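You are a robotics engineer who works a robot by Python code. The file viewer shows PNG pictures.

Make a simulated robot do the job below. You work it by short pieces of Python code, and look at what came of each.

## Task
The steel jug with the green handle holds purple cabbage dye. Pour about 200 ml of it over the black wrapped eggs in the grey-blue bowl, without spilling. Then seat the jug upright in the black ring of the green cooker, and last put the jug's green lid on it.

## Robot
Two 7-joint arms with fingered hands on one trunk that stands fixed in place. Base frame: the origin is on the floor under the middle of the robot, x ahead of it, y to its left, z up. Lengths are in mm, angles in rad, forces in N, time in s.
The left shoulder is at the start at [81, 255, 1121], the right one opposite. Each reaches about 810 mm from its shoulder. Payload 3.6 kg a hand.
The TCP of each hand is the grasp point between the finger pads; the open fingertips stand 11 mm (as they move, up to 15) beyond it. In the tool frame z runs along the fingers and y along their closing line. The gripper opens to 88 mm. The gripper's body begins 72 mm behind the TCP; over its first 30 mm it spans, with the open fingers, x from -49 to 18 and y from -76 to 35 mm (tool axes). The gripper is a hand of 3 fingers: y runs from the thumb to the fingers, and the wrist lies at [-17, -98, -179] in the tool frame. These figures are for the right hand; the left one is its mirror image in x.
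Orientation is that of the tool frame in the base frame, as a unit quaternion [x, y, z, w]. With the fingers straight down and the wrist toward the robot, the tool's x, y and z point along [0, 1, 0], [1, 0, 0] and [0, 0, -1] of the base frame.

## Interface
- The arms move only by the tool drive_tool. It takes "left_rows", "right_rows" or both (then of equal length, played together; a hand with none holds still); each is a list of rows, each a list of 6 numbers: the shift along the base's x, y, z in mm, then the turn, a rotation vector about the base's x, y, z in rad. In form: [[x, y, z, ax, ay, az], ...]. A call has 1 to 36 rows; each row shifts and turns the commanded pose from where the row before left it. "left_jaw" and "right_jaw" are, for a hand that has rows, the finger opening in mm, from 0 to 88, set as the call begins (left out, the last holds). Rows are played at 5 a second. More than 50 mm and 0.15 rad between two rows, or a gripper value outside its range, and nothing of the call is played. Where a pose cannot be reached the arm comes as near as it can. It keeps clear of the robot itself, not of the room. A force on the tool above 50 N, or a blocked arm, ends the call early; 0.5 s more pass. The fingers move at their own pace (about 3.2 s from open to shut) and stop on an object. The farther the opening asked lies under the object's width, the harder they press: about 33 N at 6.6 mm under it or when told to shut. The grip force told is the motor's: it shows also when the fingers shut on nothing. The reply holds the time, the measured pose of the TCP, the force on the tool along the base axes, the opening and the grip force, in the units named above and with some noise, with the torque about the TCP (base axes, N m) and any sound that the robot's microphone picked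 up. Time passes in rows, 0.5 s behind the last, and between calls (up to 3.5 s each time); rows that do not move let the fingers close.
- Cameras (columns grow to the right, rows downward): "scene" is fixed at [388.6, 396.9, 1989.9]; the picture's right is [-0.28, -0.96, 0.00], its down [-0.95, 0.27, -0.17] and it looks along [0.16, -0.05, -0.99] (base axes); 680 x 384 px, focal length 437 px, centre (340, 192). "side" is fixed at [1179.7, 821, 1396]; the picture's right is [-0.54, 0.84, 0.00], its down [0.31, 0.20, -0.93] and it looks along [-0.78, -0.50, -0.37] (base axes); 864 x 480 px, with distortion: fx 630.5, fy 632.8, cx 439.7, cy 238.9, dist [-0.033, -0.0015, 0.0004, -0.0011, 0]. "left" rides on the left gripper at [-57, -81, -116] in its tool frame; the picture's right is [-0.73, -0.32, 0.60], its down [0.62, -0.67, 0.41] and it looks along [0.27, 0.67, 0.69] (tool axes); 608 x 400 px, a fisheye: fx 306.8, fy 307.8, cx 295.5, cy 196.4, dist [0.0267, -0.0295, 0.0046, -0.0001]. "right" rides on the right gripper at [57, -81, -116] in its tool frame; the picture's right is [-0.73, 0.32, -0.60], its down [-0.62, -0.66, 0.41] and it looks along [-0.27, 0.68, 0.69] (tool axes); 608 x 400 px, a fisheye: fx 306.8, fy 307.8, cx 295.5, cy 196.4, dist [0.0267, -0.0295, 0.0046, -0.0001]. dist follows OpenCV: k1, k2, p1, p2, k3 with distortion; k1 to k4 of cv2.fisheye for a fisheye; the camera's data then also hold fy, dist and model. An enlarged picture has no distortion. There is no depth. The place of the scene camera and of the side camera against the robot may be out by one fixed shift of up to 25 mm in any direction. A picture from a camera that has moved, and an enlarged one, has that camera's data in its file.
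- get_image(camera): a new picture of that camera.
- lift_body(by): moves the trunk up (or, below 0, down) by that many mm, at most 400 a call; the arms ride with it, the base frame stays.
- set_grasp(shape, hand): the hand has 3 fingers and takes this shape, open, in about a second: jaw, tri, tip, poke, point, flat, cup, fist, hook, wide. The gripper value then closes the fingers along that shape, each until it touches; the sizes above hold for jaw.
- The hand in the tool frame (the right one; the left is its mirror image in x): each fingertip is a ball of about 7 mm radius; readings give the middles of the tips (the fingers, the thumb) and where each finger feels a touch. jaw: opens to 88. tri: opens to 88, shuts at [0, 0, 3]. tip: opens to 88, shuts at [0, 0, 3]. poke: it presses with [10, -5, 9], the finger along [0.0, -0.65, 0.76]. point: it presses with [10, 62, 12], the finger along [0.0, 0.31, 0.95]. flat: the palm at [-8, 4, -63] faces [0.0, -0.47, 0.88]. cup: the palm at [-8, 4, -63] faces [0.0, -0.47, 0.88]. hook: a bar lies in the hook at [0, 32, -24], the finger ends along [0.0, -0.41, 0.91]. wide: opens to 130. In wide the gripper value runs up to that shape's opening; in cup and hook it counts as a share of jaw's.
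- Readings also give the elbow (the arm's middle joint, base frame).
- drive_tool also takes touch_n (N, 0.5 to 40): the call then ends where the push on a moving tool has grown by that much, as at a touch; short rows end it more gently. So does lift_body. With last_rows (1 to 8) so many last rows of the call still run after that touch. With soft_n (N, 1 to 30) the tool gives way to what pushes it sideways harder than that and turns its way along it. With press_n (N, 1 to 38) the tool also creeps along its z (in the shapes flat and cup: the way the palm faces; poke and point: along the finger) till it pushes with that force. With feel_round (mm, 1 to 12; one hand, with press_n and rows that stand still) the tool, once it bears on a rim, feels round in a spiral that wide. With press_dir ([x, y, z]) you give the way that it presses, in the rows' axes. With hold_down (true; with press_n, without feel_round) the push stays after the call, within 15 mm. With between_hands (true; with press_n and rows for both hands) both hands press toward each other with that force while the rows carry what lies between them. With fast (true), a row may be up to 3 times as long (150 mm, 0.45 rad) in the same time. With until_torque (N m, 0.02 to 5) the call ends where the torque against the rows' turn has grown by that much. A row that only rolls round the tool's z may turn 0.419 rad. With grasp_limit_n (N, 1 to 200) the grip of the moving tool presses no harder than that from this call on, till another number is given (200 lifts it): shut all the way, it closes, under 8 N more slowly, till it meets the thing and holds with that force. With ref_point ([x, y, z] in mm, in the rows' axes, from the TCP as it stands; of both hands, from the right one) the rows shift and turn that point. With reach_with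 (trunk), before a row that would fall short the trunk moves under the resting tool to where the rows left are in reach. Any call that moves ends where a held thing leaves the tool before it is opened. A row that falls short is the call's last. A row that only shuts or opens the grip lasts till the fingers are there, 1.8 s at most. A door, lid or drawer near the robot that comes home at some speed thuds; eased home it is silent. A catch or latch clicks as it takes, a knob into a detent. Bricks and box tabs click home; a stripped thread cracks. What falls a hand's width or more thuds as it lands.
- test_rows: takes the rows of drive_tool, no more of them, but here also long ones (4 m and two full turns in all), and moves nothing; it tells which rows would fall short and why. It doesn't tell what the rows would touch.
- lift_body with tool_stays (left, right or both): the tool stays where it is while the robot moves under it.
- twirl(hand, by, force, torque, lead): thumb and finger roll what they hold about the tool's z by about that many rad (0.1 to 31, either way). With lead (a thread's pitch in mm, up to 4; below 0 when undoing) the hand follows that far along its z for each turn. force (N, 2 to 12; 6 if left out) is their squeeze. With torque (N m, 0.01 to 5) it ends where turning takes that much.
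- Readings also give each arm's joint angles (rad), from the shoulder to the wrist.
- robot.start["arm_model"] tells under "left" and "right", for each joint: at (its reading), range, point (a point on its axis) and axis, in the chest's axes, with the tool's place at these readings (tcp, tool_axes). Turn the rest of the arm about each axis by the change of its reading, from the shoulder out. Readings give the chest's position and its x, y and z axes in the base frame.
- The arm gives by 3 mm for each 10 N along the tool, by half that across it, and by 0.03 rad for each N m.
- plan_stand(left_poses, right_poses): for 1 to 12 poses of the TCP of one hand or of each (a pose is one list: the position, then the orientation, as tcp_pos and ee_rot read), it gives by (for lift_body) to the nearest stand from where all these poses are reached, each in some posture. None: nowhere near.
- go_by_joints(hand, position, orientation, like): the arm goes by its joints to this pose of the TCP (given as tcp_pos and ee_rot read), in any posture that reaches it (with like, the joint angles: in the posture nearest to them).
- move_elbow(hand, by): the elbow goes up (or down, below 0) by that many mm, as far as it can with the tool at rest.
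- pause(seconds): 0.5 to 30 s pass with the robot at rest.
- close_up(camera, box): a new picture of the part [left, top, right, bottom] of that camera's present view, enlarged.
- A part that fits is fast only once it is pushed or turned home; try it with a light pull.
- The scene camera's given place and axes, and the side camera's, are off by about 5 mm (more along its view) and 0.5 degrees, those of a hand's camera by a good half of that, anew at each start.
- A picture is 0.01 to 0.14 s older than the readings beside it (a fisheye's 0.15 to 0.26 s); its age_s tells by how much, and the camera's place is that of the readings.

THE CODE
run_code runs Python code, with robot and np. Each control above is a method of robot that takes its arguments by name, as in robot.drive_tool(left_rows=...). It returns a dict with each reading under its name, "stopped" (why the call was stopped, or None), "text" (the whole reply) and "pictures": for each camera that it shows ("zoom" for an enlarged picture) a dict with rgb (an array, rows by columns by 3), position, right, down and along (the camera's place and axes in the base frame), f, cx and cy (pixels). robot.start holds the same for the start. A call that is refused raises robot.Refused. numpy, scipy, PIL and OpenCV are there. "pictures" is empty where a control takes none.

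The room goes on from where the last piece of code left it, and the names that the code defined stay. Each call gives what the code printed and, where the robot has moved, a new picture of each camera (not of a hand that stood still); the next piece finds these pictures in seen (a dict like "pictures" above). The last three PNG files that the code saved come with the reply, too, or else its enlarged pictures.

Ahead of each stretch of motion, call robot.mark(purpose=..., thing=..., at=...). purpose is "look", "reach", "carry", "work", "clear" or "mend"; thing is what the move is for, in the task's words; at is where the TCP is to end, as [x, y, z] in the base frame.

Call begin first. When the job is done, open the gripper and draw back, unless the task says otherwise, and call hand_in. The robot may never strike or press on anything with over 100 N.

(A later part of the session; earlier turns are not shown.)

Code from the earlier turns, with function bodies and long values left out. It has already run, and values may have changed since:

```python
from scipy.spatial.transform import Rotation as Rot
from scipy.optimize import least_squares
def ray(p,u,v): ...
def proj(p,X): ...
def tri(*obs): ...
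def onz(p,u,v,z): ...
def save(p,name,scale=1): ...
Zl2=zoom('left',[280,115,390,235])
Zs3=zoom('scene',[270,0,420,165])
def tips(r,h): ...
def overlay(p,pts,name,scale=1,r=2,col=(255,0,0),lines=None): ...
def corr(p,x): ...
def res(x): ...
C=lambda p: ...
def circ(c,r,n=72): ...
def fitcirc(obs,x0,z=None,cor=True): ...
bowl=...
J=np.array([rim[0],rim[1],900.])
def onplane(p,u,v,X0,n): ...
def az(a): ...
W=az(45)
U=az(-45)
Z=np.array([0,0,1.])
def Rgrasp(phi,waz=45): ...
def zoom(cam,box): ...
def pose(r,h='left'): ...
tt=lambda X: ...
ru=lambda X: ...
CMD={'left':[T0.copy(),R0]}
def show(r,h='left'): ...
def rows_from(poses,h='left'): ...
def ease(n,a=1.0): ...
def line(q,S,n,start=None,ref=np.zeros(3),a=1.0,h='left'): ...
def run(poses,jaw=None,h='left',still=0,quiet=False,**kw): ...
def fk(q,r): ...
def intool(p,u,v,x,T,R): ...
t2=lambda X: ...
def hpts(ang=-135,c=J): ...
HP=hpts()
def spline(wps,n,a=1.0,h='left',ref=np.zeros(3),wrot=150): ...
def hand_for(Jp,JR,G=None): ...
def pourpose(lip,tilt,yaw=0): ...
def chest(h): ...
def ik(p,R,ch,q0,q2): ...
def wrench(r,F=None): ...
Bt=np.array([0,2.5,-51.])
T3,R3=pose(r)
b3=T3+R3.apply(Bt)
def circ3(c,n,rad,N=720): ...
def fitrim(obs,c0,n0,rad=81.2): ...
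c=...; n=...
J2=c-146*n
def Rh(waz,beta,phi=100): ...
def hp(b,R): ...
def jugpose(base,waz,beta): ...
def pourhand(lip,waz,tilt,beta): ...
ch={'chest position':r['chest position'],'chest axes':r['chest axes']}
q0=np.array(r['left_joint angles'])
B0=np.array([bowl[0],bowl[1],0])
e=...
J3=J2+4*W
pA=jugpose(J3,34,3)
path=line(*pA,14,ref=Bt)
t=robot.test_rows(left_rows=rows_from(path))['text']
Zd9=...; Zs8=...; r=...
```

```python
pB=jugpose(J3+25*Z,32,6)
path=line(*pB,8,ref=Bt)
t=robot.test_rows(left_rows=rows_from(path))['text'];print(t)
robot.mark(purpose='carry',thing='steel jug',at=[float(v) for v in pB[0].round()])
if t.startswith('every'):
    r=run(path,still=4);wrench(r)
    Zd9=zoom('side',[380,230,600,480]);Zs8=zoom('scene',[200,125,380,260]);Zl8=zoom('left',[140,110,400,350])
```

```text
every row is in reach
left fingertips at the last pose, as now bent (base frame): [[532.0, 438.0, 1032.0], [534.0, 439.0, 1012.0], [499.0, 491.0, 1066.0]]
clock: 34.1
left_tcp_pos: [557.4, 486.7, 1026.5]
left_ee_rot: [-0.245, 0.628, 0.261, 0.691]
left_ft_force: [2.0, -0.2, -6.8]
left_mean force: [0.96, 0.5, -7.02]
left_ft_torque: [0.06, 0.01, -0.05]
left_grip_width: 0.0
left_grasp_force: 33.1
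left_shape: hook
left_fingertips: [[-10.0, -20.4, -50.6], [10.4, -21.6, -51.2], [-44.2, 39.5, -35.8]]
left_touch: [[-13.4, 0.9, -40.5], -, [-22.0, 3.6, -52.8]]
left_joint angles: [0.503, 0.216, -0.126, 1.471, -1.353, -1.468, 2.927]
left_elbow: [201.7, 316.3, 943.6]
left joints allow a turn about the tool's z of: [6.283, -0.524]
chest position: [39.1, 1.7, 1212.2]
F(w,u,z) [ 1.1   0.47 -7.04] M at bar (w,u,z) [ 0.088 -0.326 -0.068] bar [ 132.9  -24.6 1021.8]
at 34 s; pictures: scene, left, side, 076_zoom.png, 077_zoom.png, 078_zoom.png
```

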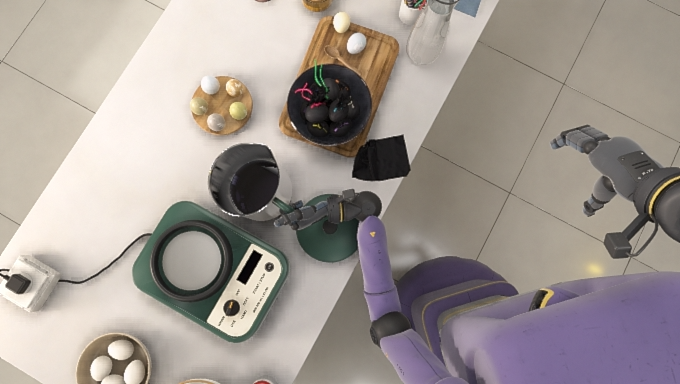

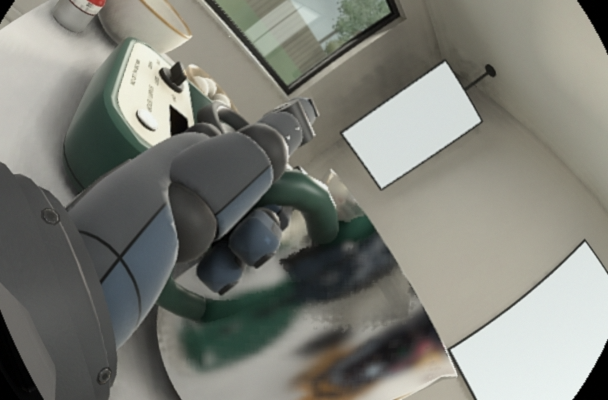

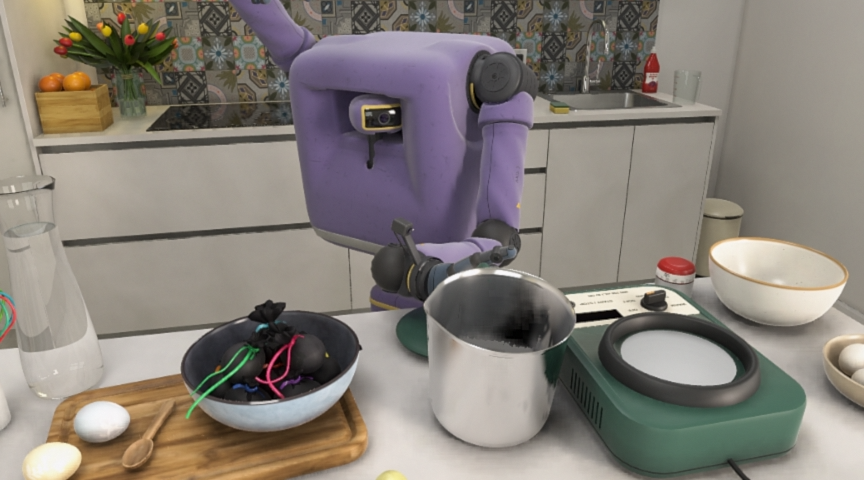

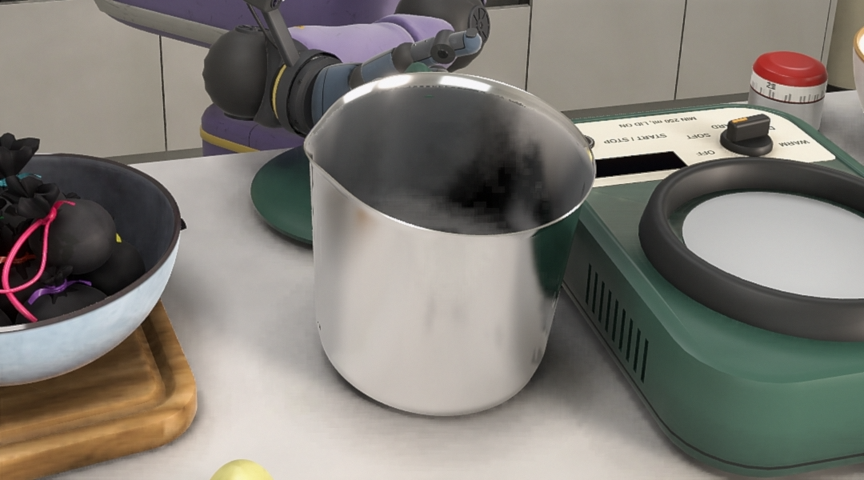

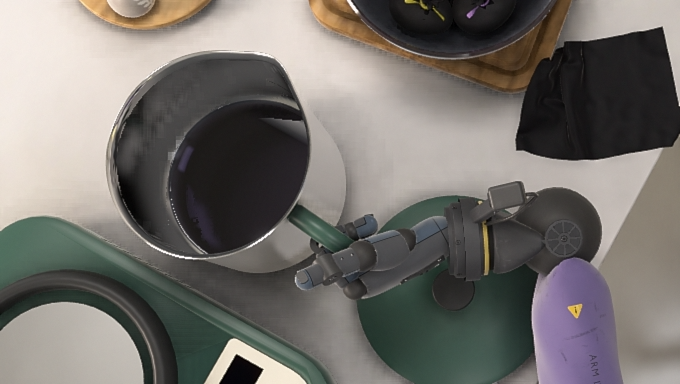

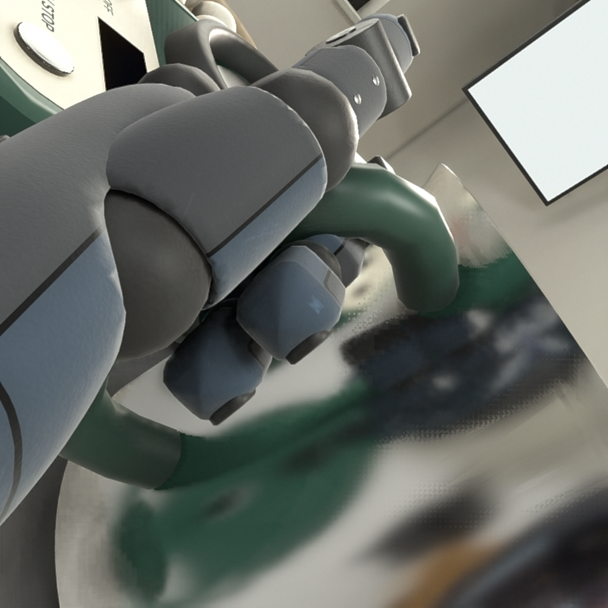

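```python
HJ=(HP-J)@np.stack([W,-U,Z]).T   # jug frame: x away from handle, y left, z up
def jugframe(c,n,sp):
    y=-(sp-c);y-=n*(y@n);y/=np.linalg.norm(y);x=np.cross(y,n);return c-146*n,Rot.from_matrix(np.stack([x,y,n],1))
c,n,e=fitrim([(Zd9,[(430,72),(500,83),(560,118),(596,170),(575,213),(520,233),(460,235),(400,222),(360,85)]),(Zs8,[(107,160),(120,112),(160,68),(120,205),(160,246),(215,260),(270,238),(300,195)])],J+146*Z,Z)
sp=tri((C(Zd9),304,146),(C(Zs8),276,58));print(sp,e)
Jp,JR=jugframe(c,n,sp[0]);print(ru(Jp),JR.as_euler('ZYX',degrees=True))
T,R=pose(r)
print(R.inv().apply(Jp+JR.apply(HJ[6:36:2])-T).round(1))
print('jug axes in tool',R.inv().apply(JR.as_matrix().T))
overlay(C(Zl8),np.vstack([Jp+JR.apply(HJ),circ3(c,n,81.2,90)]),'a.png',scale=1.5)
```

```text
(array([ 671.707,  471.171, 1059.061]), [0.1, 0.1]) [ 0.6  1.7 -1.3  2.6  1.7 -1.2 -0.5  1.1 -0.7  1.2  0.5  0.  -2.7 -3.7  0.7  2.3 -0.8]
[ 26.3  -6.7 908.9] [38.942  8.346 -4.674]
[[-26.2   4.8 -21.6]
 [-26.4   5.1 -30.1]
 [-23.6   5.1 -37.9]
 [-17.6   4.9 -43.8]
 [-10.6   4.5 -48.7]
 [ -3.4   4.1 -52.7]
 [  4.5   3.7 -55.5]
 [ 12.7   3.1 -57.3]
 [ 21.    2.5 -58.4]
 [ 29.2   2.  -58.9]
 [ 37.7   1.3 -58.6]
 [ 46.2   0.7 -57.2]
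 [ 53.5  -0.  -53.4]
 [ 58.6  -0.6 -46.8]
 [ 61.9  -1.1 -39. ]]
jug axes in tool [[ 0.235 -0.05   0.971]
 [ 0.073  0.997  0.034]
 [-0.969  0.063  0.238]]
at 34 s; pictures: a.png
```

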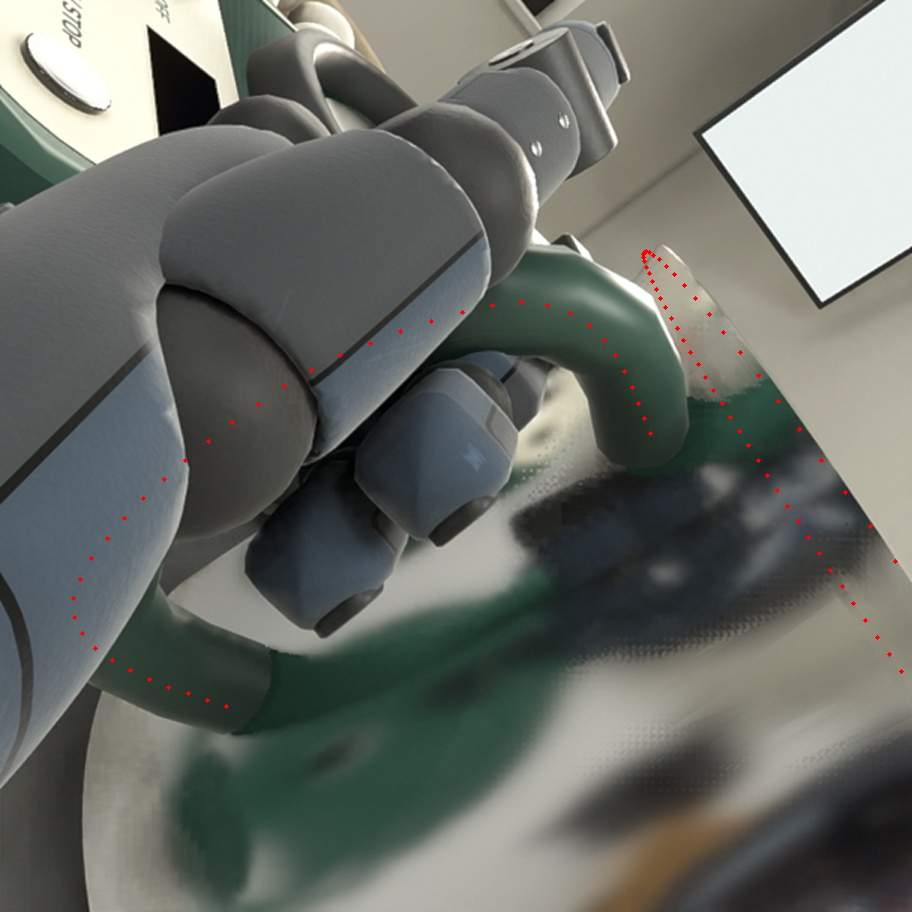

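```python
pB=jugpose(J3+52*Z+3*W,32,8)
path=line(*pB,8,ref=Bt)
t=robot.test_rows(left_rows=rows_from(path))['text'];print(t)
robot.mark(purpose='carry',thing='steel jug',at=[float(v) for v in pB[0].round()])
if t.startswith('every'):
    r=run(path,still=4);wrench(r)
    Zd9=zoom('side',[380,230,600,480]);Zs8=zoom('scene',[200,125,380,260]);Zl8=zoom('left',[140,110,400,350])
```

```text
every row is in reach
left fingertips at the last pose, as now bent (base frame): [[534.0, 440.0, 1059.0], [536.0, 441.0, 1039.0], [501.0, 492.0, 1095.0]]
clock: 37.3
left_tcp_pos: [558.2, 490.4, 1056.8]
left_ee_rot: [-0.244, 0.613, 0.261, 0.705]
left_ft_force: [0.4, -0.1, -10.9]
left_mean force: [-0.08, -0.2, -11.63]
left_ft_torque: [-0.36, 0.35, -0.02]
left_grip_width: 0.0
left_grasp_force: 32.8
left_shape: hook
left_fingertips: [[-10.3, -20.5, -50.4], [9.9, -19.9, -50.2], [-46.4, 37.8, -36.4]]
left_touch: [[-13.8, 2.5, -37.3], -, [-18.2, 1.0, -56.8]]
left_joint angles: [0.532, 0.223, -0.119, 1.51, -1.36, -1.466, 2.894]
left_elbow: [212.9, 322.9, 950.7]
left joints allow a turn about the tool's z of: [5.76, -1.222]
chest position: [39.4, 2.1, 1212.1]
F(w,u,z) [ -0.13   0.23 -11.65] M at bar (w,u,z) [ 0.054 -1.088 -0.032] bar [ 129.5  -26.6 1050.1]
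at 37 s; pictures: scene, left, side, 082_zoom.png, 083_zoom.png, 084_zoom.png
```

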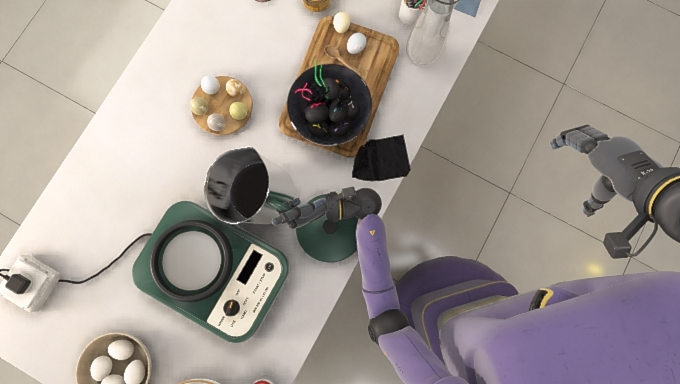

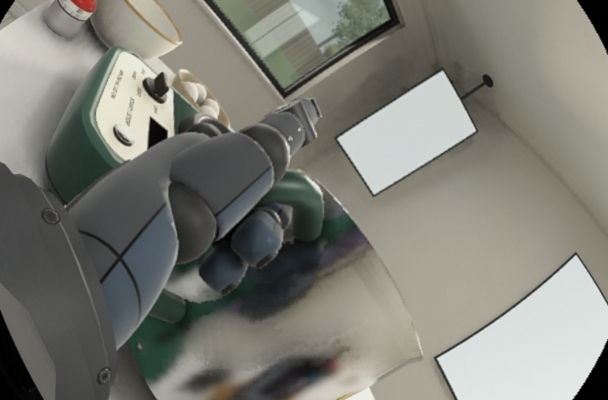

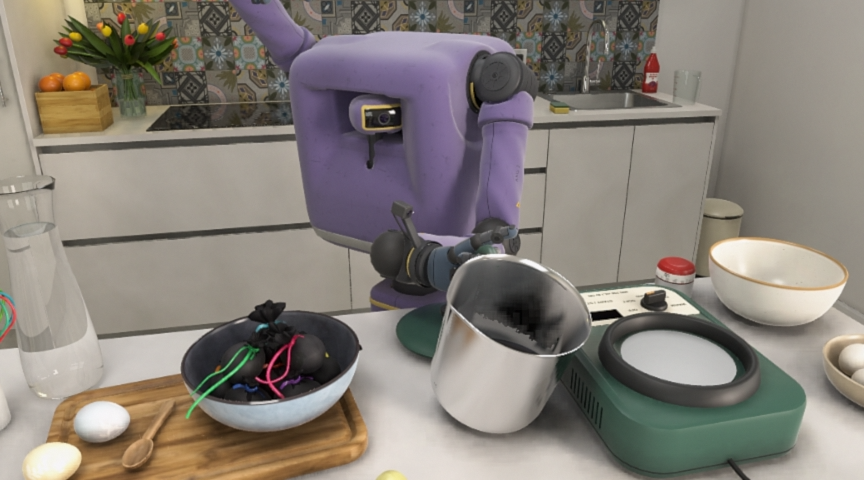

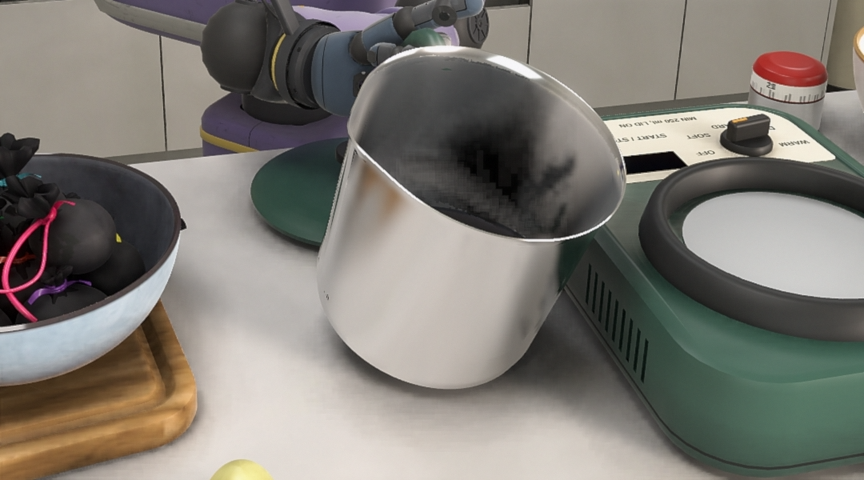

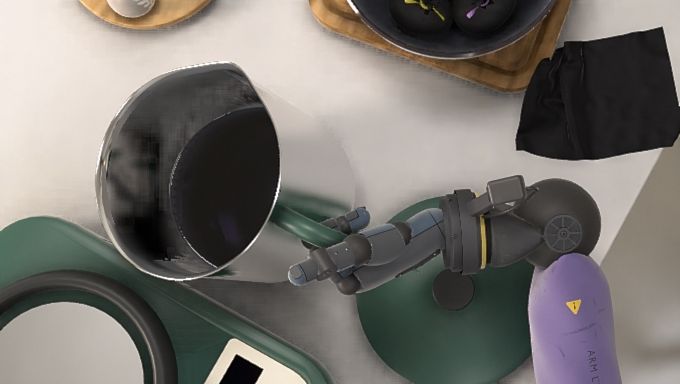

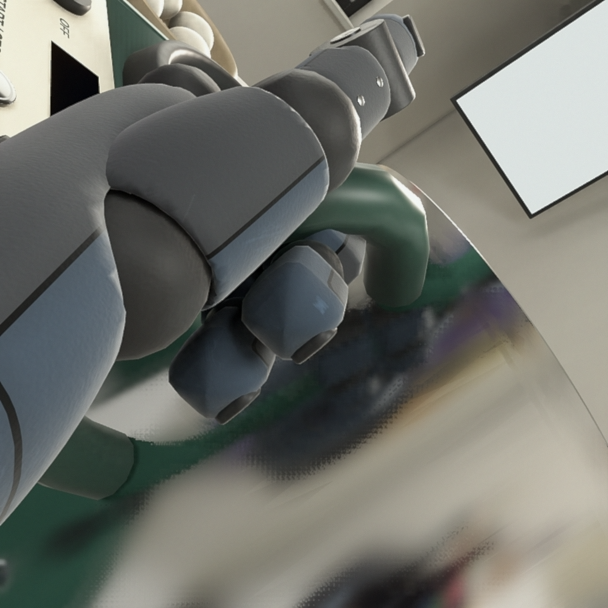

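```python
def jugpts(Jp,JR):
    L=[circ([0,0,0],68,48),circ([0,0,3],73.5,48),circ([0,0,10],76,48),circ([0,0,70],76,48),circ([0,0,146],81.2,48)]
    return Jp+JR.apply(np.vstack(L))
def report(Jp,JR,r):
    T,R=pose(r);print('base',Jp.round(1),ru(Jp),'yaw,pitch,roll',JR.as_euler('ZYX',degrees=True).round(1),'lowest',jugpts(Jp,JR)[:,2].min().round(1))
    G=(R.inv().apply(Jp-T),R.inv()*JR);print('jug in tool',G[0].round(1),G[1].as_matrix().T.round(3).tolist());return G
c,n,e=fitrim([(Zd9,[(435,46),(500,56),(570,91),(615,140),(626,180),(600,226),(545,242),(480,230),(430,207),(390,56)]),(Zs8,[(96,180),(106,130),(135,88),(108,230),(135,265),(180,281),(225,268),(262,228),(280,180)])],J+160*Z,Z+.3*W)
sp=tri((C(Zd9),347,131),(C(Zs8),236,62));print(sp,e)
Jp,JR=jugframe(c,n,sp[0]);G1=report(Jp,JR,r)
T,R=pose(r)
print(R.inv().apply(Jp+JR.apply(HJ[6:36:2])-T).round(1))
overlay(C(Zl8),np.vstack([Jp+JR.apply(HJ),circ3(c,n,81.2,90)]),'a.png',scale=1.3)
overlay(C(Zd9),jugpts(Jp,JR),'b.png',r=1)
Zr8=zoom('right',[0,30,85,180]);save(Zr8,'c.png',1.3)
```

```text
(array([ 671.411,  499.601, 1076.433]), [0.3, 0.3]) [-0.1 -0.7  0.6  1.5  1.1 -0.   1.  -0.2  0.5  0.9 -0.6  0.6  1.9 -2.1 -0.6  1.   1.1 -0.5  0.9]
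base [594.  508.4 924.5] [ 41.1  -8.9 924.5] yaw,pitch,roll [ 45.4  17.6 -11. ] lowest 900.5
jug in tool [136.4  -7.3  21.2] [[0.421, 0.066, 0.905], [0.142, 0.98, -0.138], [-0.896, 0.187, 0.403]]
[[-21.6  10.1 -18.1]
 [-23.5   9.2 -26.4]
 [-22.2   7.9 -34.5]
 [-17.6   6.3 -41.3]
 [-11.8   4.6 -47.3]
 [ -5.5   2.9 -52.5]
 [  1.6   1.3 -56.6]
 [  9.2  -0.2 -59.8]
 [ 17.1  -1.7 -62.3]
 [ 25.   -3.1 -64.3]
 [ 33.3  -4.5 -65.5]
 [ 41.8  -5.8 -65.6]
 [ 49.7  -6.6 -63.2]
 [ 56.   -6.7 -57.7]
 [ 60.7  -6.4 -50.7]]
at 37 s; pictures: a.png, b.png, c.png
```

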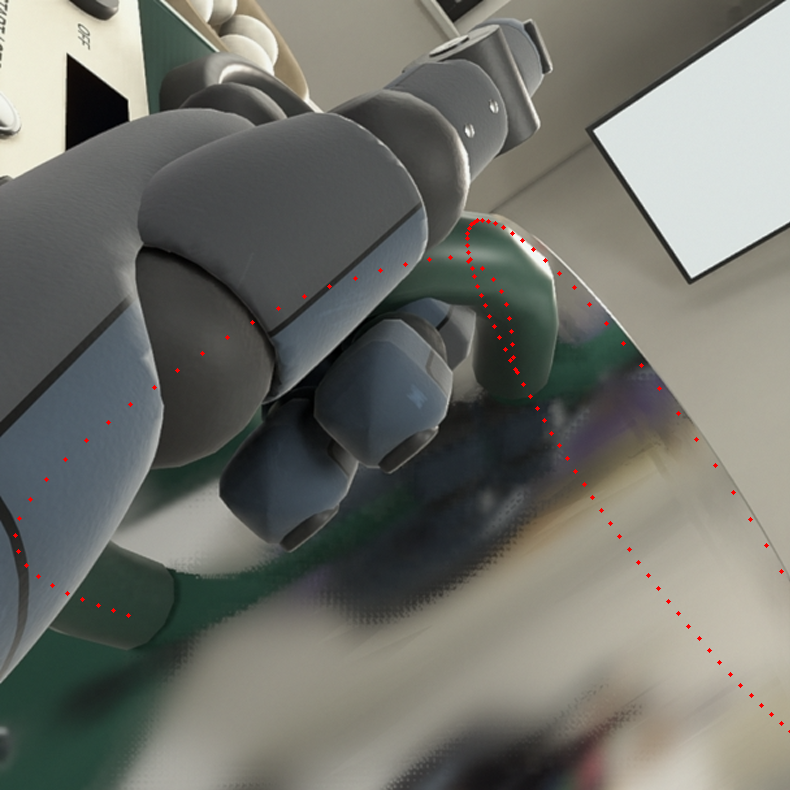

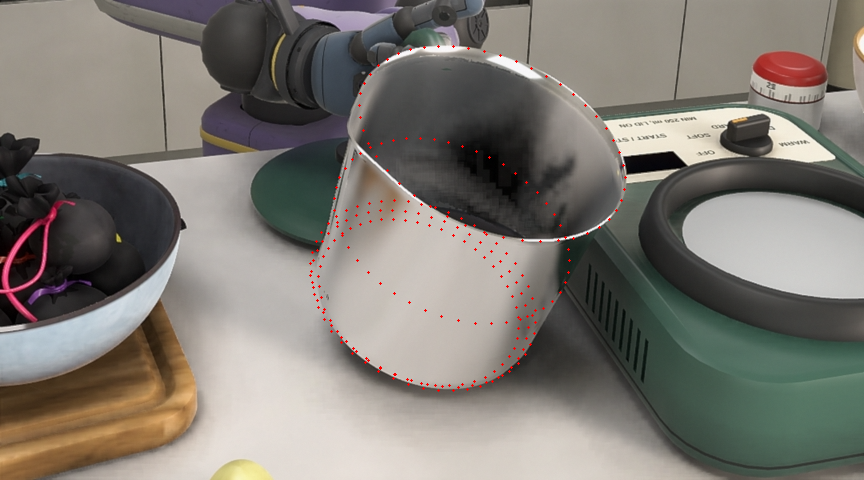

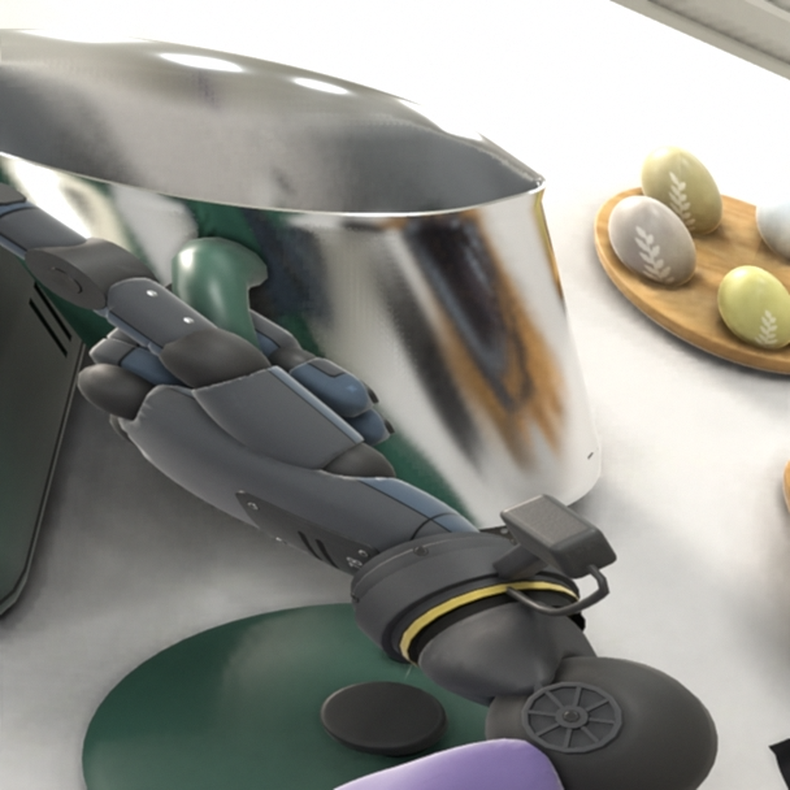

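```python
print('board',[ru(onz(C(Zs3),u,v,920)) for u,v in[(186,292),(200,312),(280,343),(355,366)]])
def RU(r_,u_,z_): return J-r_*W+u_*U+[0,0,z_-900]
print('Bt in jug',JR.inv().apply(T+R.apply(Bt)-Jp))
def Ry(yaz,beta,phi=120): return Rh(yaz-phi,beta,phi)
wps=[hp(RU(124,6,1046),Rh(32,7)),hp(RU(120,8,999),Rh(33,2)),hp(RU(114,-50,998),Ry(142,1))]
path=spline(wps,24,ref=Bt,a=.6)
t=robot.test_rows(left_rows=rows_from(path))['text'];print(t)
robot.mark(purpose='mend',thing='grip on the green handle of the steel jug',at=[float(v) for v in wps[-1][0].round()])
if t.startswith('every'):
    r=run(path,still=3);wrench(r)
    Zd9=zoom('side',[380,230,600,480]);Zs8=zoom('scene',[200,125,380,260]);Zl8=zoom('left',[140,110,400,350])
```

```text
board [array([-27.6, 152.1, 920. ]), array([ -3.1, 140.1, 920. ]), array([ 89.3, 152. , 920. ]), array([172. , 168.9, 920. ])]
Bt in jug [-122.093    0.136   94.885]
every row is in reach
left fingertips at the last pose, as now bent (base frame): [[531.0, 472.0, 1008.0], [531.0, 472.0, 988.0], [493.0, 518.0, 1044.0]]
clock: 42.7
left_tcp_pos: [545.5, 521.9, 1003.1]
left_ee_rot: [-0.305, 0.623, 0.312, 0.649]
left_ft_force: [-0.2, -3.1, -1.1]
left_mean force: [-0.22, -2.97, -0.74]
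left_ft_torque: [0.35, -0.14, -0.22]
left_grip_width: 0.0
left_grasp_force: 32.9
left_shape: hook
left_fingertips: [[-10.6, -21.3, -50.5], [9.9, -21.8, -50.0], [-44.4, 39.9, -36.9]]
left_touch: [[-11.8, -1.7, -40.8], [9.2, 12.1, -51.9], [-22.9, 2.7, -53.0]]
left_joint angles: [0.565, 0.201, -0.058, 1.302, -1.384, -1.545, 2.972]
left_elbow: [220.6, 316.5, 953.9]
left joints allow a turn about the tool's z of: [6.283, -0.175]
chest position: [38.2, 0.5, 1212.5]
F(w,u,z) [-2.18  2.09 -0.76] M at bar (w,u,z) [ 0.15   0.312 -0.318] bar [ 116.8  -49.2 1001.2]
at 43 s; pictures: scene, left, side, 089_zoom.png, 090_zoom.png, 091_zoom.png
```

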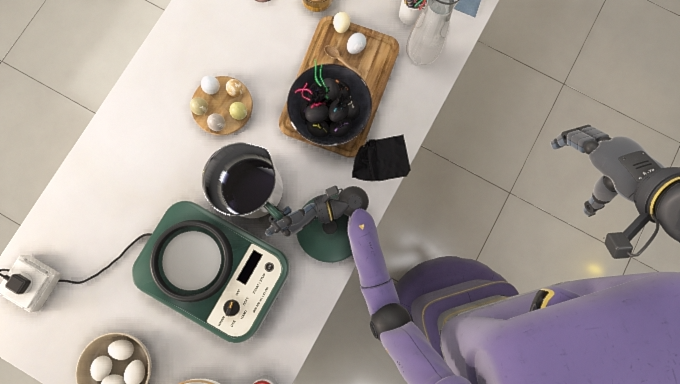

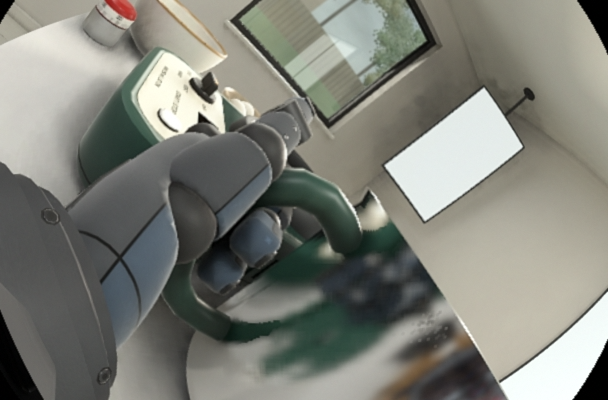

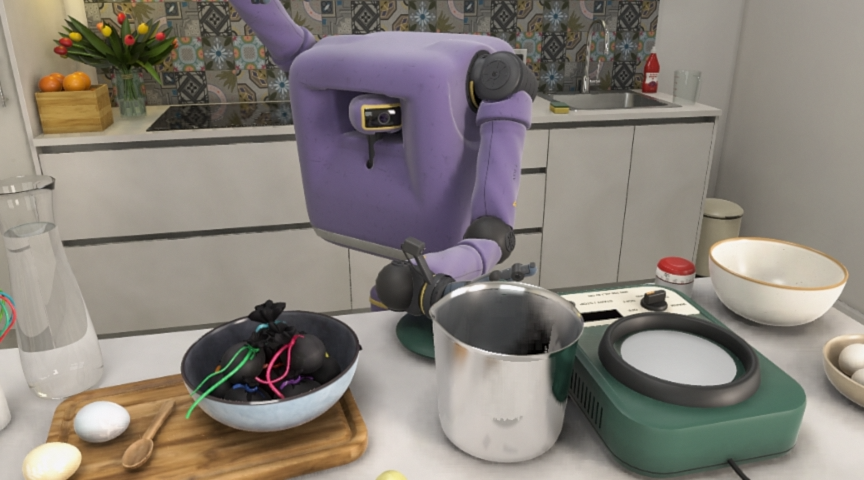

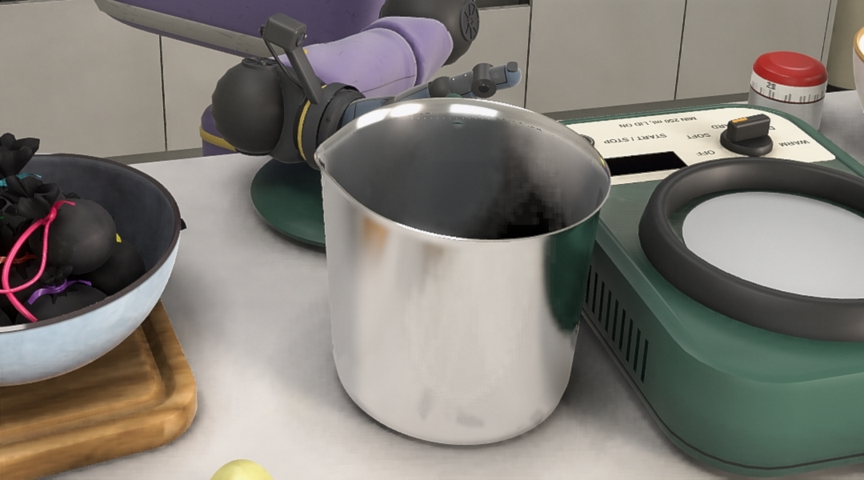

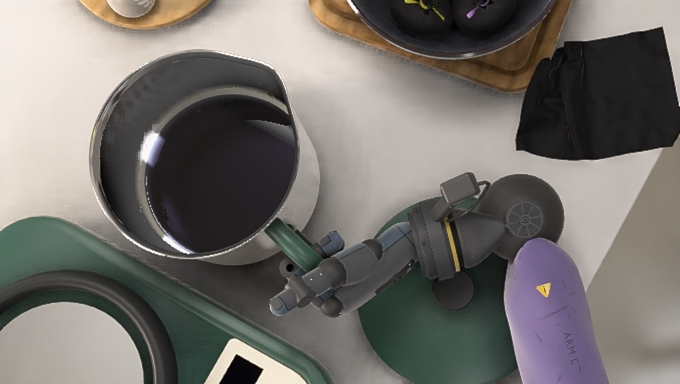

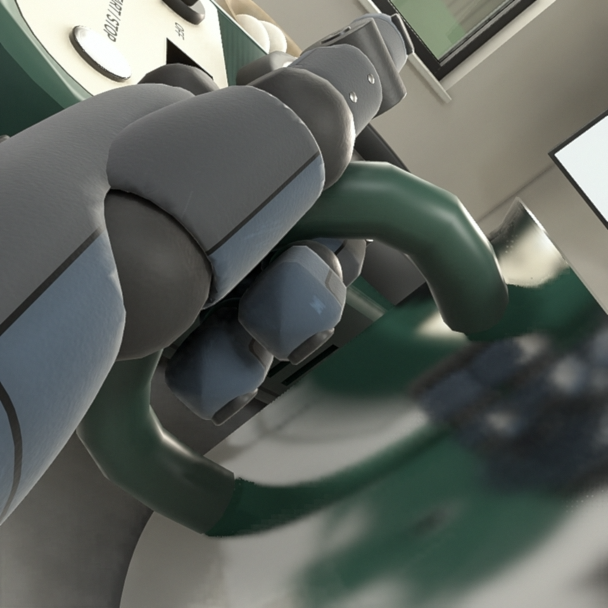

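```python
c,n,e=fitrim([(Zd9,[(450,97),(520,107),(580,137),(611,180),(595,215),(550,236),(490,240),(420,229),(390,100)]),(Zs8,[(89,160),(103,108),(145,64),(102,207),(140,245),(195,260),(250,241),(285,200)])],J+146*Z,Z)
sp=tri((C(Zd9),314,156),(C(Zs8),274,68));print(sp,e)
Jp,JR=jugframe(c,n,sp[0]);G1=report(Jp,JR,r)
T,R=pose(r);print('phi',np.degrees(np.arctan2(G1[1].apply([1,0,0])[2],G1[1].apply([1,0,0])[1])))
print(R.inv().apply(Jp+JR.apply(HJ[6:36:2])-T).round(1))
overlay(C(Zl8),np.vstack([Jp+JR.apply(HJ),circ3(c,n,81.2,90)]),'a.png',scale=1.3)
print(CMD['left'][0],T,(CMD['left'][1]*R.inv()).as_rotvec())
```

```text
(array([ 666.883,  475.121, 1051.496]), [0.3, 0.3]) [-1.3  0.7 -0.2  0.7 -0.   0.3 -0.7  0.4  0.7  0.6 -0.6 -0.3 -0.5 -1.4  0.6  0.3 -0.9]
base [620.6 539.8 903.5] [  0.1 -12.3 903.5] yaw,pitch,roll [31.7  2.  -4.1] lowest 898.1
jug in tool [102.1 -47.2  56.8] [[0.073, -0.341, 0.937], [0.078, 0.939, 0.336], [-0.994, 0.048, 0.095]]
phi 110.0240525814429
[[-33.5  -6.5 -25.5]
 [-32.2  -3.7 -33.5]
 [-28.2  -1.6 -40.3]
 [-21.3  -0.5 -45.1]
 [-13.7   0.2 -48.8]
 [ -5.8   0.6 -51.5]
 [  2.3   0.5 -53.1]
 [ 10.7  -0.  -53.7]
 [ 19.1  -0.7 -53.6]
 [ 27.3  -1.6 -53. ]
 [ 35.6  -2.8 -51.7]
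 [ 43.7  -4.4 -49.2]
 [ 50.3  -6.5 -44.7]
 [ 54.3  -9.3 -37.9]
 [ 56.3 -12.2 -30.2]]
[546.75  524.585 998.793] [ 545.5  521.9 1003.1] [-0.019  0.013  0.004]
at 43 s; pictures: a.png
```

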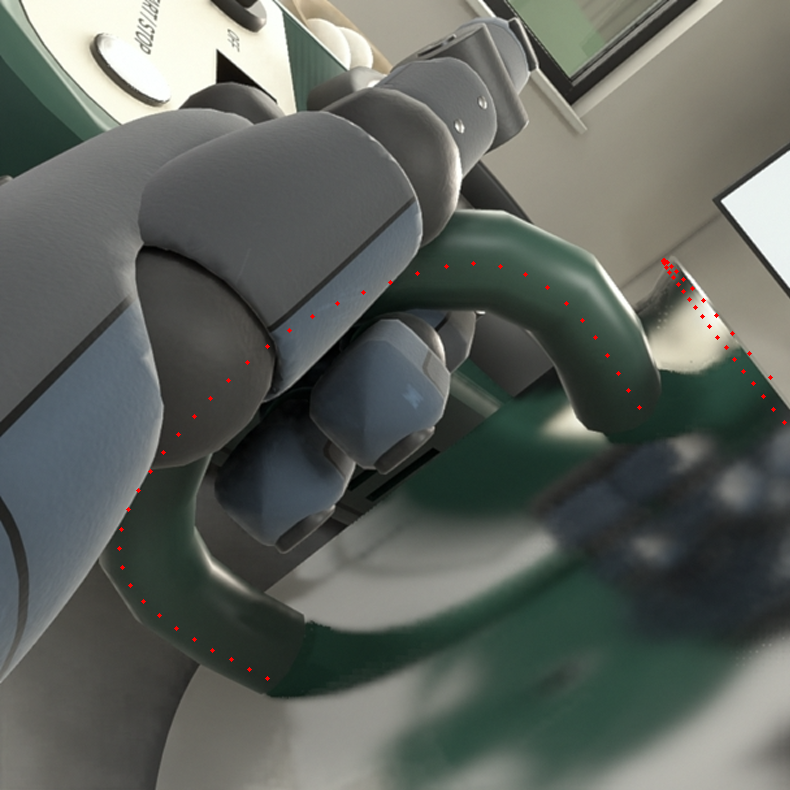

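```python
def Rr(yaz,beta,roll,phi=115): return Rot.from_rotvec(az(yaz-phi)*np.radians(roll))*Ry(yaz,beta,phi)
for b1,b2 in((4,9),(2,6),(0,3)):
    wps=[hp(RU(110,-52,1025),Rr(142,b1,6)),hp(RU(104,-52,1072),Rr(141,b2,9))]
    path=spline(wps,16,ref=Bt,a=.7)
    t=robot.test_rows(left_rows=rows_from(path))['text'];print(b1,b2,t)
    if t.startswith('every'): break
robot.mark(purpose='carry',thing='steel jug',at=[float(v) for v in wps[-1][0].round()])
if t.startswith('every'):
    r=run(path,still=8);wrench(r)
    Zd9=zoom('side',[380,230,600,480]);Zs8=zoom('scene',[200,125,380,260]);Zl8=zoom('left',[140,110,400,350])
```

```text
4 9 every row is in reach
left fingertips at the last pose, as now bent (base frame): [[536.0, 478.0, 1080.0], [538.0, 482.0, 1060.0], [495.0, 519.0, 1120.0]]
clock: 47.6
left_tcp_pos: [552.7, 531.1, 1081.4]
left_ee_rot: [-0.245, 0.583, 0.355, 0.688]
left_ft_force: [0.4, -0.1, -11.4]
left_mean force: [-0.03, 0.08, -11.67]
left_ft_torque: [-0.18, 0.6, 0.01]
left_grip_width: 0.0
left_grasp_force: 32.9
left_shape: hook
left_fingertips: [[-10.6, -21.3, -50.5], [9.9, -21.8, -50.0], [-46.3, 38.4, -36.1]]
left_touch: [[-12.5, -0.2, -39.8], -, [-19.4, 2.2, -54.3]]
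left_joint angles: [0.609, 0.281, -0.096, 1.377, -1.464, -1.508, 2.904]
left_elbow: [229.7, 339.2, 965.1]
left joints allow a turn about the tool's z of: [6.109, -0.175]
chest position: [39.4, 2.6, 1212.1]
F(w,u,z) [  0.11   0.06 -11.69] M at bar (w,u,z) [ 0.275 -1.138  0.007] bar [ 104.3  -52.2 1071.4]
at 48 s; pictures: scene, left, side, 095_zoom.png, 096_zoom.png, 097_zoom.png
```

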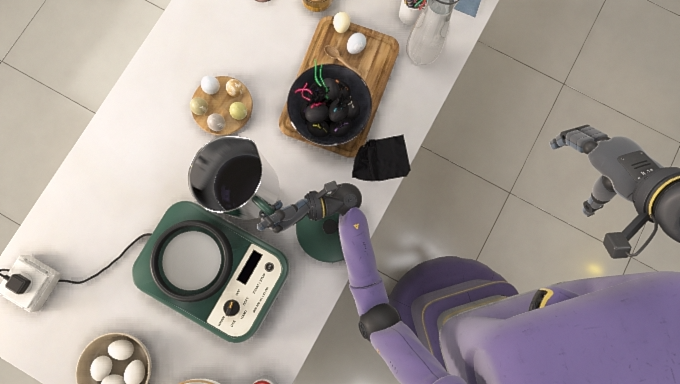

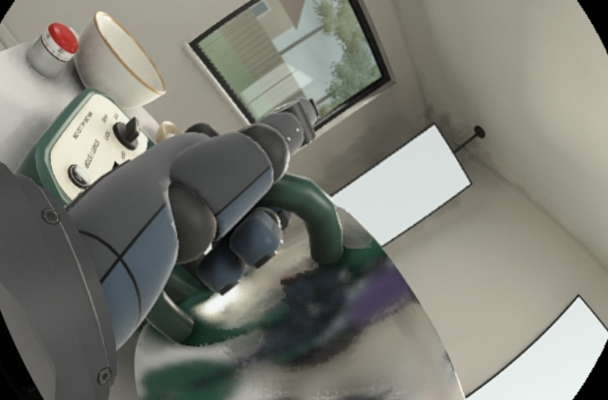

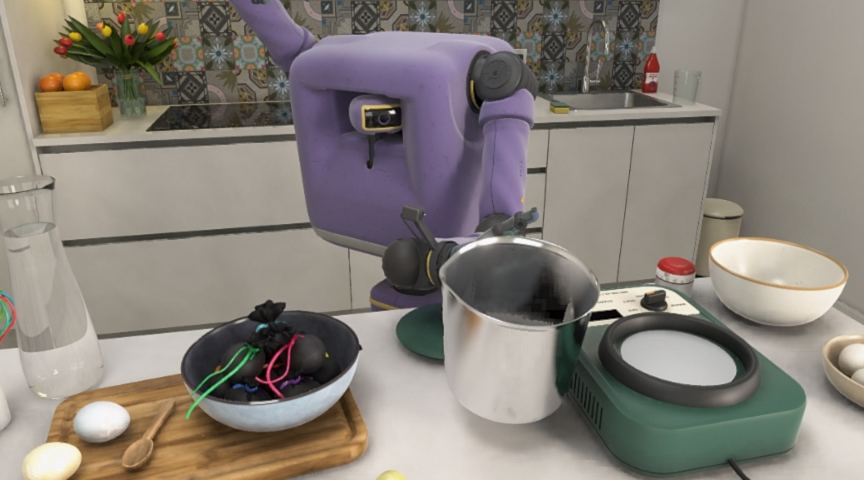

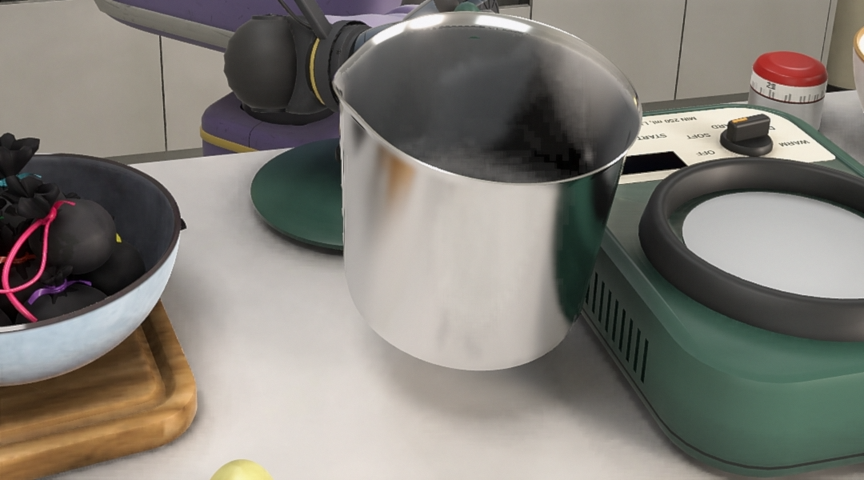

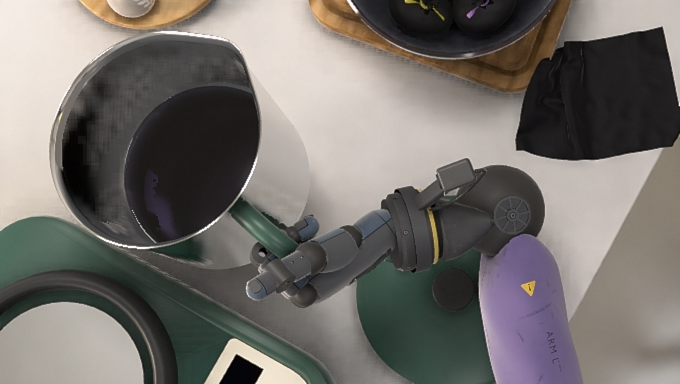

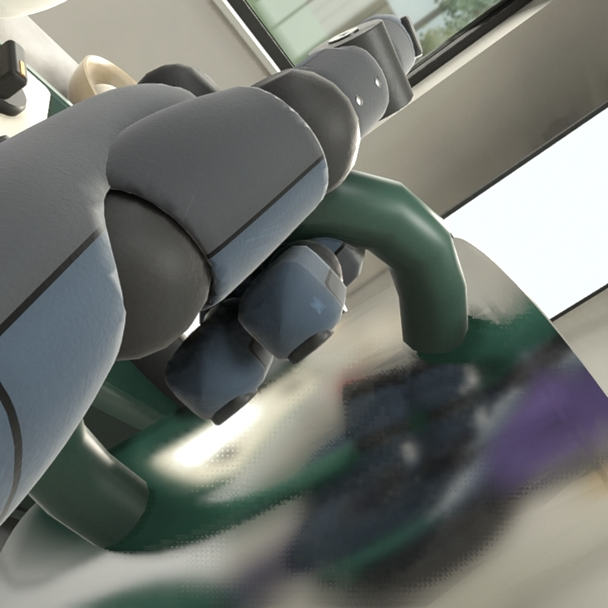

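```python
c,n,e=fitrim([(Zd9,[(465,12),(530,21),(595,56),(637,103),(641,125),(620,160),(570,181),(510,183),(450,171),(410,20)]),(Zs8,[(49,155),(62,100),(100,50),(62,202),(95,236),(145,249),(195,236),(238,197),(258,150)])],J+190*Z,Z+.2*W)
sp=tri((C(Zd9),333,80),(C(Zs8),232,41));print(sp,e)
Jp,JR=jugframe(c,n,sp[0]);G1=report(Jp,JR,r);Zl_ref=Zl8;r_ref=r
T,R=pose(r);print('phi',np.degrees(np.arctan2(G1[1].apply([1,0,0])[2],G1[1].apply([1,0,0])[1])))
print(R.inv().apply(Jp+JR.apply(HJ[6:36:3])-T).round(1))
# volume model
gx,gy,gz=np.meshgrid(np.arange(-80,80.1,1.),np.arange(-80,80.1,2.),np.arange(3.5,146,1.),indexing='ij')
rin=np.interp(gz,[3,6,12,136,146],[66,71,74,74.5,80]);m=np.hypot(gx,gy)<rin
VX,VZ=gx[m],gz[m]
def vol(th,head=0):
    t=np.radians(th);h=-VX*np.sin(t)+VZ*np.cos(t);k=h<(-80*np.sin(t)+146*np.cos(t)+head);return k.sum()*2/1000,VX[k].mean(),VZ[k].mean()
for th in range(56,82,2): print(th,np.round(vol(th),1))
for z in(28,31,34,38): print('level',z,(VZ<z).sum()*2/1000)
def cyl(p,u,v,rad=74):
    o,d=ray(C(p),u,v);oo=(o-J)[:2];dd=d[:2];a=dd@dd;b=2*oo@dd;cc=oo@oo-rad**2;t=(-b+np.sqrt(b*b-4*a*cc))/2/a;return o+d*t
print('1500',cyl(Zl2,230,149),'1000',cyl(Zl2,240,190),'level',[cyl(Zl2,u,v)[2].round(1) for u,v in[(243,243),(195,265),(155,300)]])
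```

```text
(array([ 677.423,  494.399, 1108.846]), [0.1, 0.1]) [ 1.1  2.5 -2.2 -1.  -0.  -0.3  0.  -0.2  0.4 -1.6  0.9 -0.9  1.6  1.   0.8  0.3  0.4  0.2  0.5]
base [613.2 541.9 957.9] [  3.9 -19.  957.9] yaw,pitch,roll [34.2 10.  -5.6] lowest 944.4
jug in tool [126.9 -49.6  21.5] [[0.336, -0.298, 0.893], [0.22, 0.947, 0.233], [-0.916, 0.118, 0.384]]
phi 108.42898752330531
[[-25.   -4.3 -19.2]
 [-25.7  -1.1 -31.5]
 [-19.1  -0.1 -41.9]
 [ -9.6  -0.2 -50.4]
 [  1.   -1.1 -56.7]
 [ 12.8  -2.8 -61. ]
 [ 24.8  -4.9 -63.9]
 [ 37.2  -7.4 -65.2]
 [ 48.9 -10.8 -62.6]
 [ 56.9 -14.8 -53.7]]
56 [637.   37.5  43.5]
58 [569.   40.1  43.2]
60 [504.5  42.7  42.8]
62 [443.9  45.2  42.5]
64 [386.9  47.7  42.1]
66 [333.1  50.2  41.7]
68 [283.2  52.5  41.3]
70 [236.8  54.8  40.9]
72 [193.6  57.1  40.3]
74 [153.5  59.4  39.7]
76 [118.   61.5  38.8]
78 [84.9 63.8 37.7]
80 [56.4 65.9 36.4]
level 28 418.698
level 31 470.412
level 34 522.126
level 38 591.078
1500 [668.562 468.434 998.112] 1000 [681.517 478.706 966.835] level [np.float64(930.6), np.float64(931.8), np.float64(931.3)]
at 48 s; pictures: none, as the robot has not moved
```

```python
G=G1
def hand_of(Jp,JR):
    R=JR*G[1].inv();return (Jp-R.apply(G[0]),R)
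def jug_of(T,R): return T+R.apply(G[0]),R*G[1]
LIPJ=np.array([81.,0,146])
def jp(lip,yaw,tilt,roll=0):
    JR=Rot.from_euler('ZYX',[yaw,tilt,roll],degrees=True);return np.array(lip,float)-JR.apply(LIPJ),JR
BODY=np.vstack([circ([0,0,0],a,36) for a in(20,45,68)]+[circ([0,0,z],76,48) for z in range(6,140,10)]+[circ([0,0,146],82,48)])
def clear(Jp,JR):
    X=Jp+JR.apply(BODY);d=np.hypot(X[:,0]-bowl[0],X[:,1]-bowl[1])
    cb=np.hypot(np.maximum(d-102,0),np.maximum(X[:,2]-990,0)).min()
    ce=np.hypot(np.maximum(d-65,0),np.maximum(X[:,2]-1008,0)).min()
    ck=np.linalg.norm(X-[730,282.5,1022],axis=1).min()-22
    rr=-(X-J)@W;uu=(X-J)@U
    cc=np.sqrt(np.maximum(uu+110,0)**2+np.maximum(X[:,2]-992,0)**2).min()
    return np.round([cb,ce,ck,cc])
ch={'chest position':r['chest position'],'chest axes':r['chest axes']};q0=np.array(r['left_joint angles'])
COMt=G[0]+G[1].apply([0,0,45])
for al in(-25,-35,-45,-55):
    lip=B0-30*az(al)
    for tilt in(52,75):
        p,Rr_=hand_of(*jp(lip+1052*Z,al,tilt))
        for q2 in(.2,.6):
            q,c_,e=ik(p,Rr_,ch,q0,q2);print(al,tilt,q.round(2),e.round(),(p+Rr_.apply([17,-98,-179])).round(),'' if c_<1e-6 else 'X')
    path=spline([hand_of(*jp(lip+1068*Z,al,52))],30,ref=COMt)
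    print(np.min([clear(*jug_of(*x)) for x in path],0),robot.test_rows(left_rows=rows_from(path+[hand_of(*jp(lip+1046*Z,al,78))]))['text'])
```

```text
-25 52 [ 0.66  0.2   0.12  1.98 -0.22 -1.23  1.23] [246. 321. 970.] [ 426.  334. 1196.] 
-25 52 [ 0.68  0.6  -0.19  1.98 -0.1  -1.3   1.67] [ 225.  427. 1010.] [ 426.  334. 1196.] 
-25 75 [ 1.06  0.2  -0.06  1.65 -0.3  -1.56  1.  ] [ 324.  316. 1060.] [ 497.  301. 1292.] 
-25 75 [ 1.19  0.6  -0.54  1.65  0.1  -1.61  1.45] [ 304.  419. 1111.] [ 497.  301. 1292.] 
[22. 31. 33. 14.] every row is in reach
left fingertips at the last pose, as now bent (base frame): [[638.0, 341.0, 1231.0], [625.0, 352.0, 1221.0], [697.0, 371.0, 1258.0]]
-35 52 [ 0.71  0.2   0.28  1.87  0.08 -1.14  0.95] [255. 325. 979.] [ 435.  391. 1196.] 
-35 52 [ 0.66  0.6  -0.03  1.87  0.16 -1.09  1.43] [ 219.  431. 1008.] [ 435.  391. 1196.] 
-35 75 [ 1.06  0.2   0.08  1.6  -0.13 -1.46  0.79] [ 325.  320. 1063.] [ 499.  346. 1292.] 
-35 75 [ 1.13  0.6  -0.38  1.6   0.22 -1.44  1.23] [ 297.  423. 1100.] [ 499.  346. 1292.] 
[23. 31. 36. 14.] every row is in reach
left fingertips at the last pose, as now bent (base frame): [[645.0, 360.0, 1231.0], [634.0, 373.0, 1221.0], [709.0, 379.0, 1258.0]]
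-45 52 [ 0.81  0.2   0.42  1.7   0.35 -1.13  0.64] [ 275.  329. 1000.] [ 454.  444. 1196.] 
-45 52 [ 0.7   0.6   0.06  1.7   0.48 -0.95  1.11] [ 227.  433. 1017.] [ 454.  444. 1196.] 
-45 75 [ 1.11  0.2   0.2   1.5   0.04 -1.39  0.57] [ 330.  323. 1075.] [ 509.  389. 1292.] 
-45 75 [ 1.12  0.6  -0.28  1.5   0.39 -1.3   1.  ] [ 295.  425. 1100.] [ 509.  389. 1292.] 
[23. 31. 39. 14.] every row is in reach
left fingertips at the last pose, as now bent (base frame): [[656.0, 378.0, 1231.0], [647.0, 393.0, 1221.0], [721.0, 386.0, 1258.0]]
-55 52 [ 0.96  0.2   0.57  1.45  0.54 -1.19  0.32] [ 303.  333. 1035.] [ 481.  494. 1196.] 
-55 52 [ 0.81  0.6   0.1   1.45  0.82 -0.9   0.73] [ 247.  434. 1038.] [ 481.  494. 1196.] 
-55 75 [ 1.19  0.2   0.32  1.33  0.19 -1.35  0.32] [ 339.  326. 1097.] [ 526.  430. 1292.] 
-55 75 [ 1.17  0.6  -0.23  1.33  0.59 -1.19  0.74] [ 300.  426. 1112.] [ 526.  430. 1292.] 
[23. 31. 43. 14.] every row is in reach
left fingertips at the last pose, as now bent (base frame): [[669.0, 394.0, 1231.0], [663.0, 410.0, 1221.0], [735.0, 390.0, 1258.0]]
at 48 s; pictures: scene, side
```

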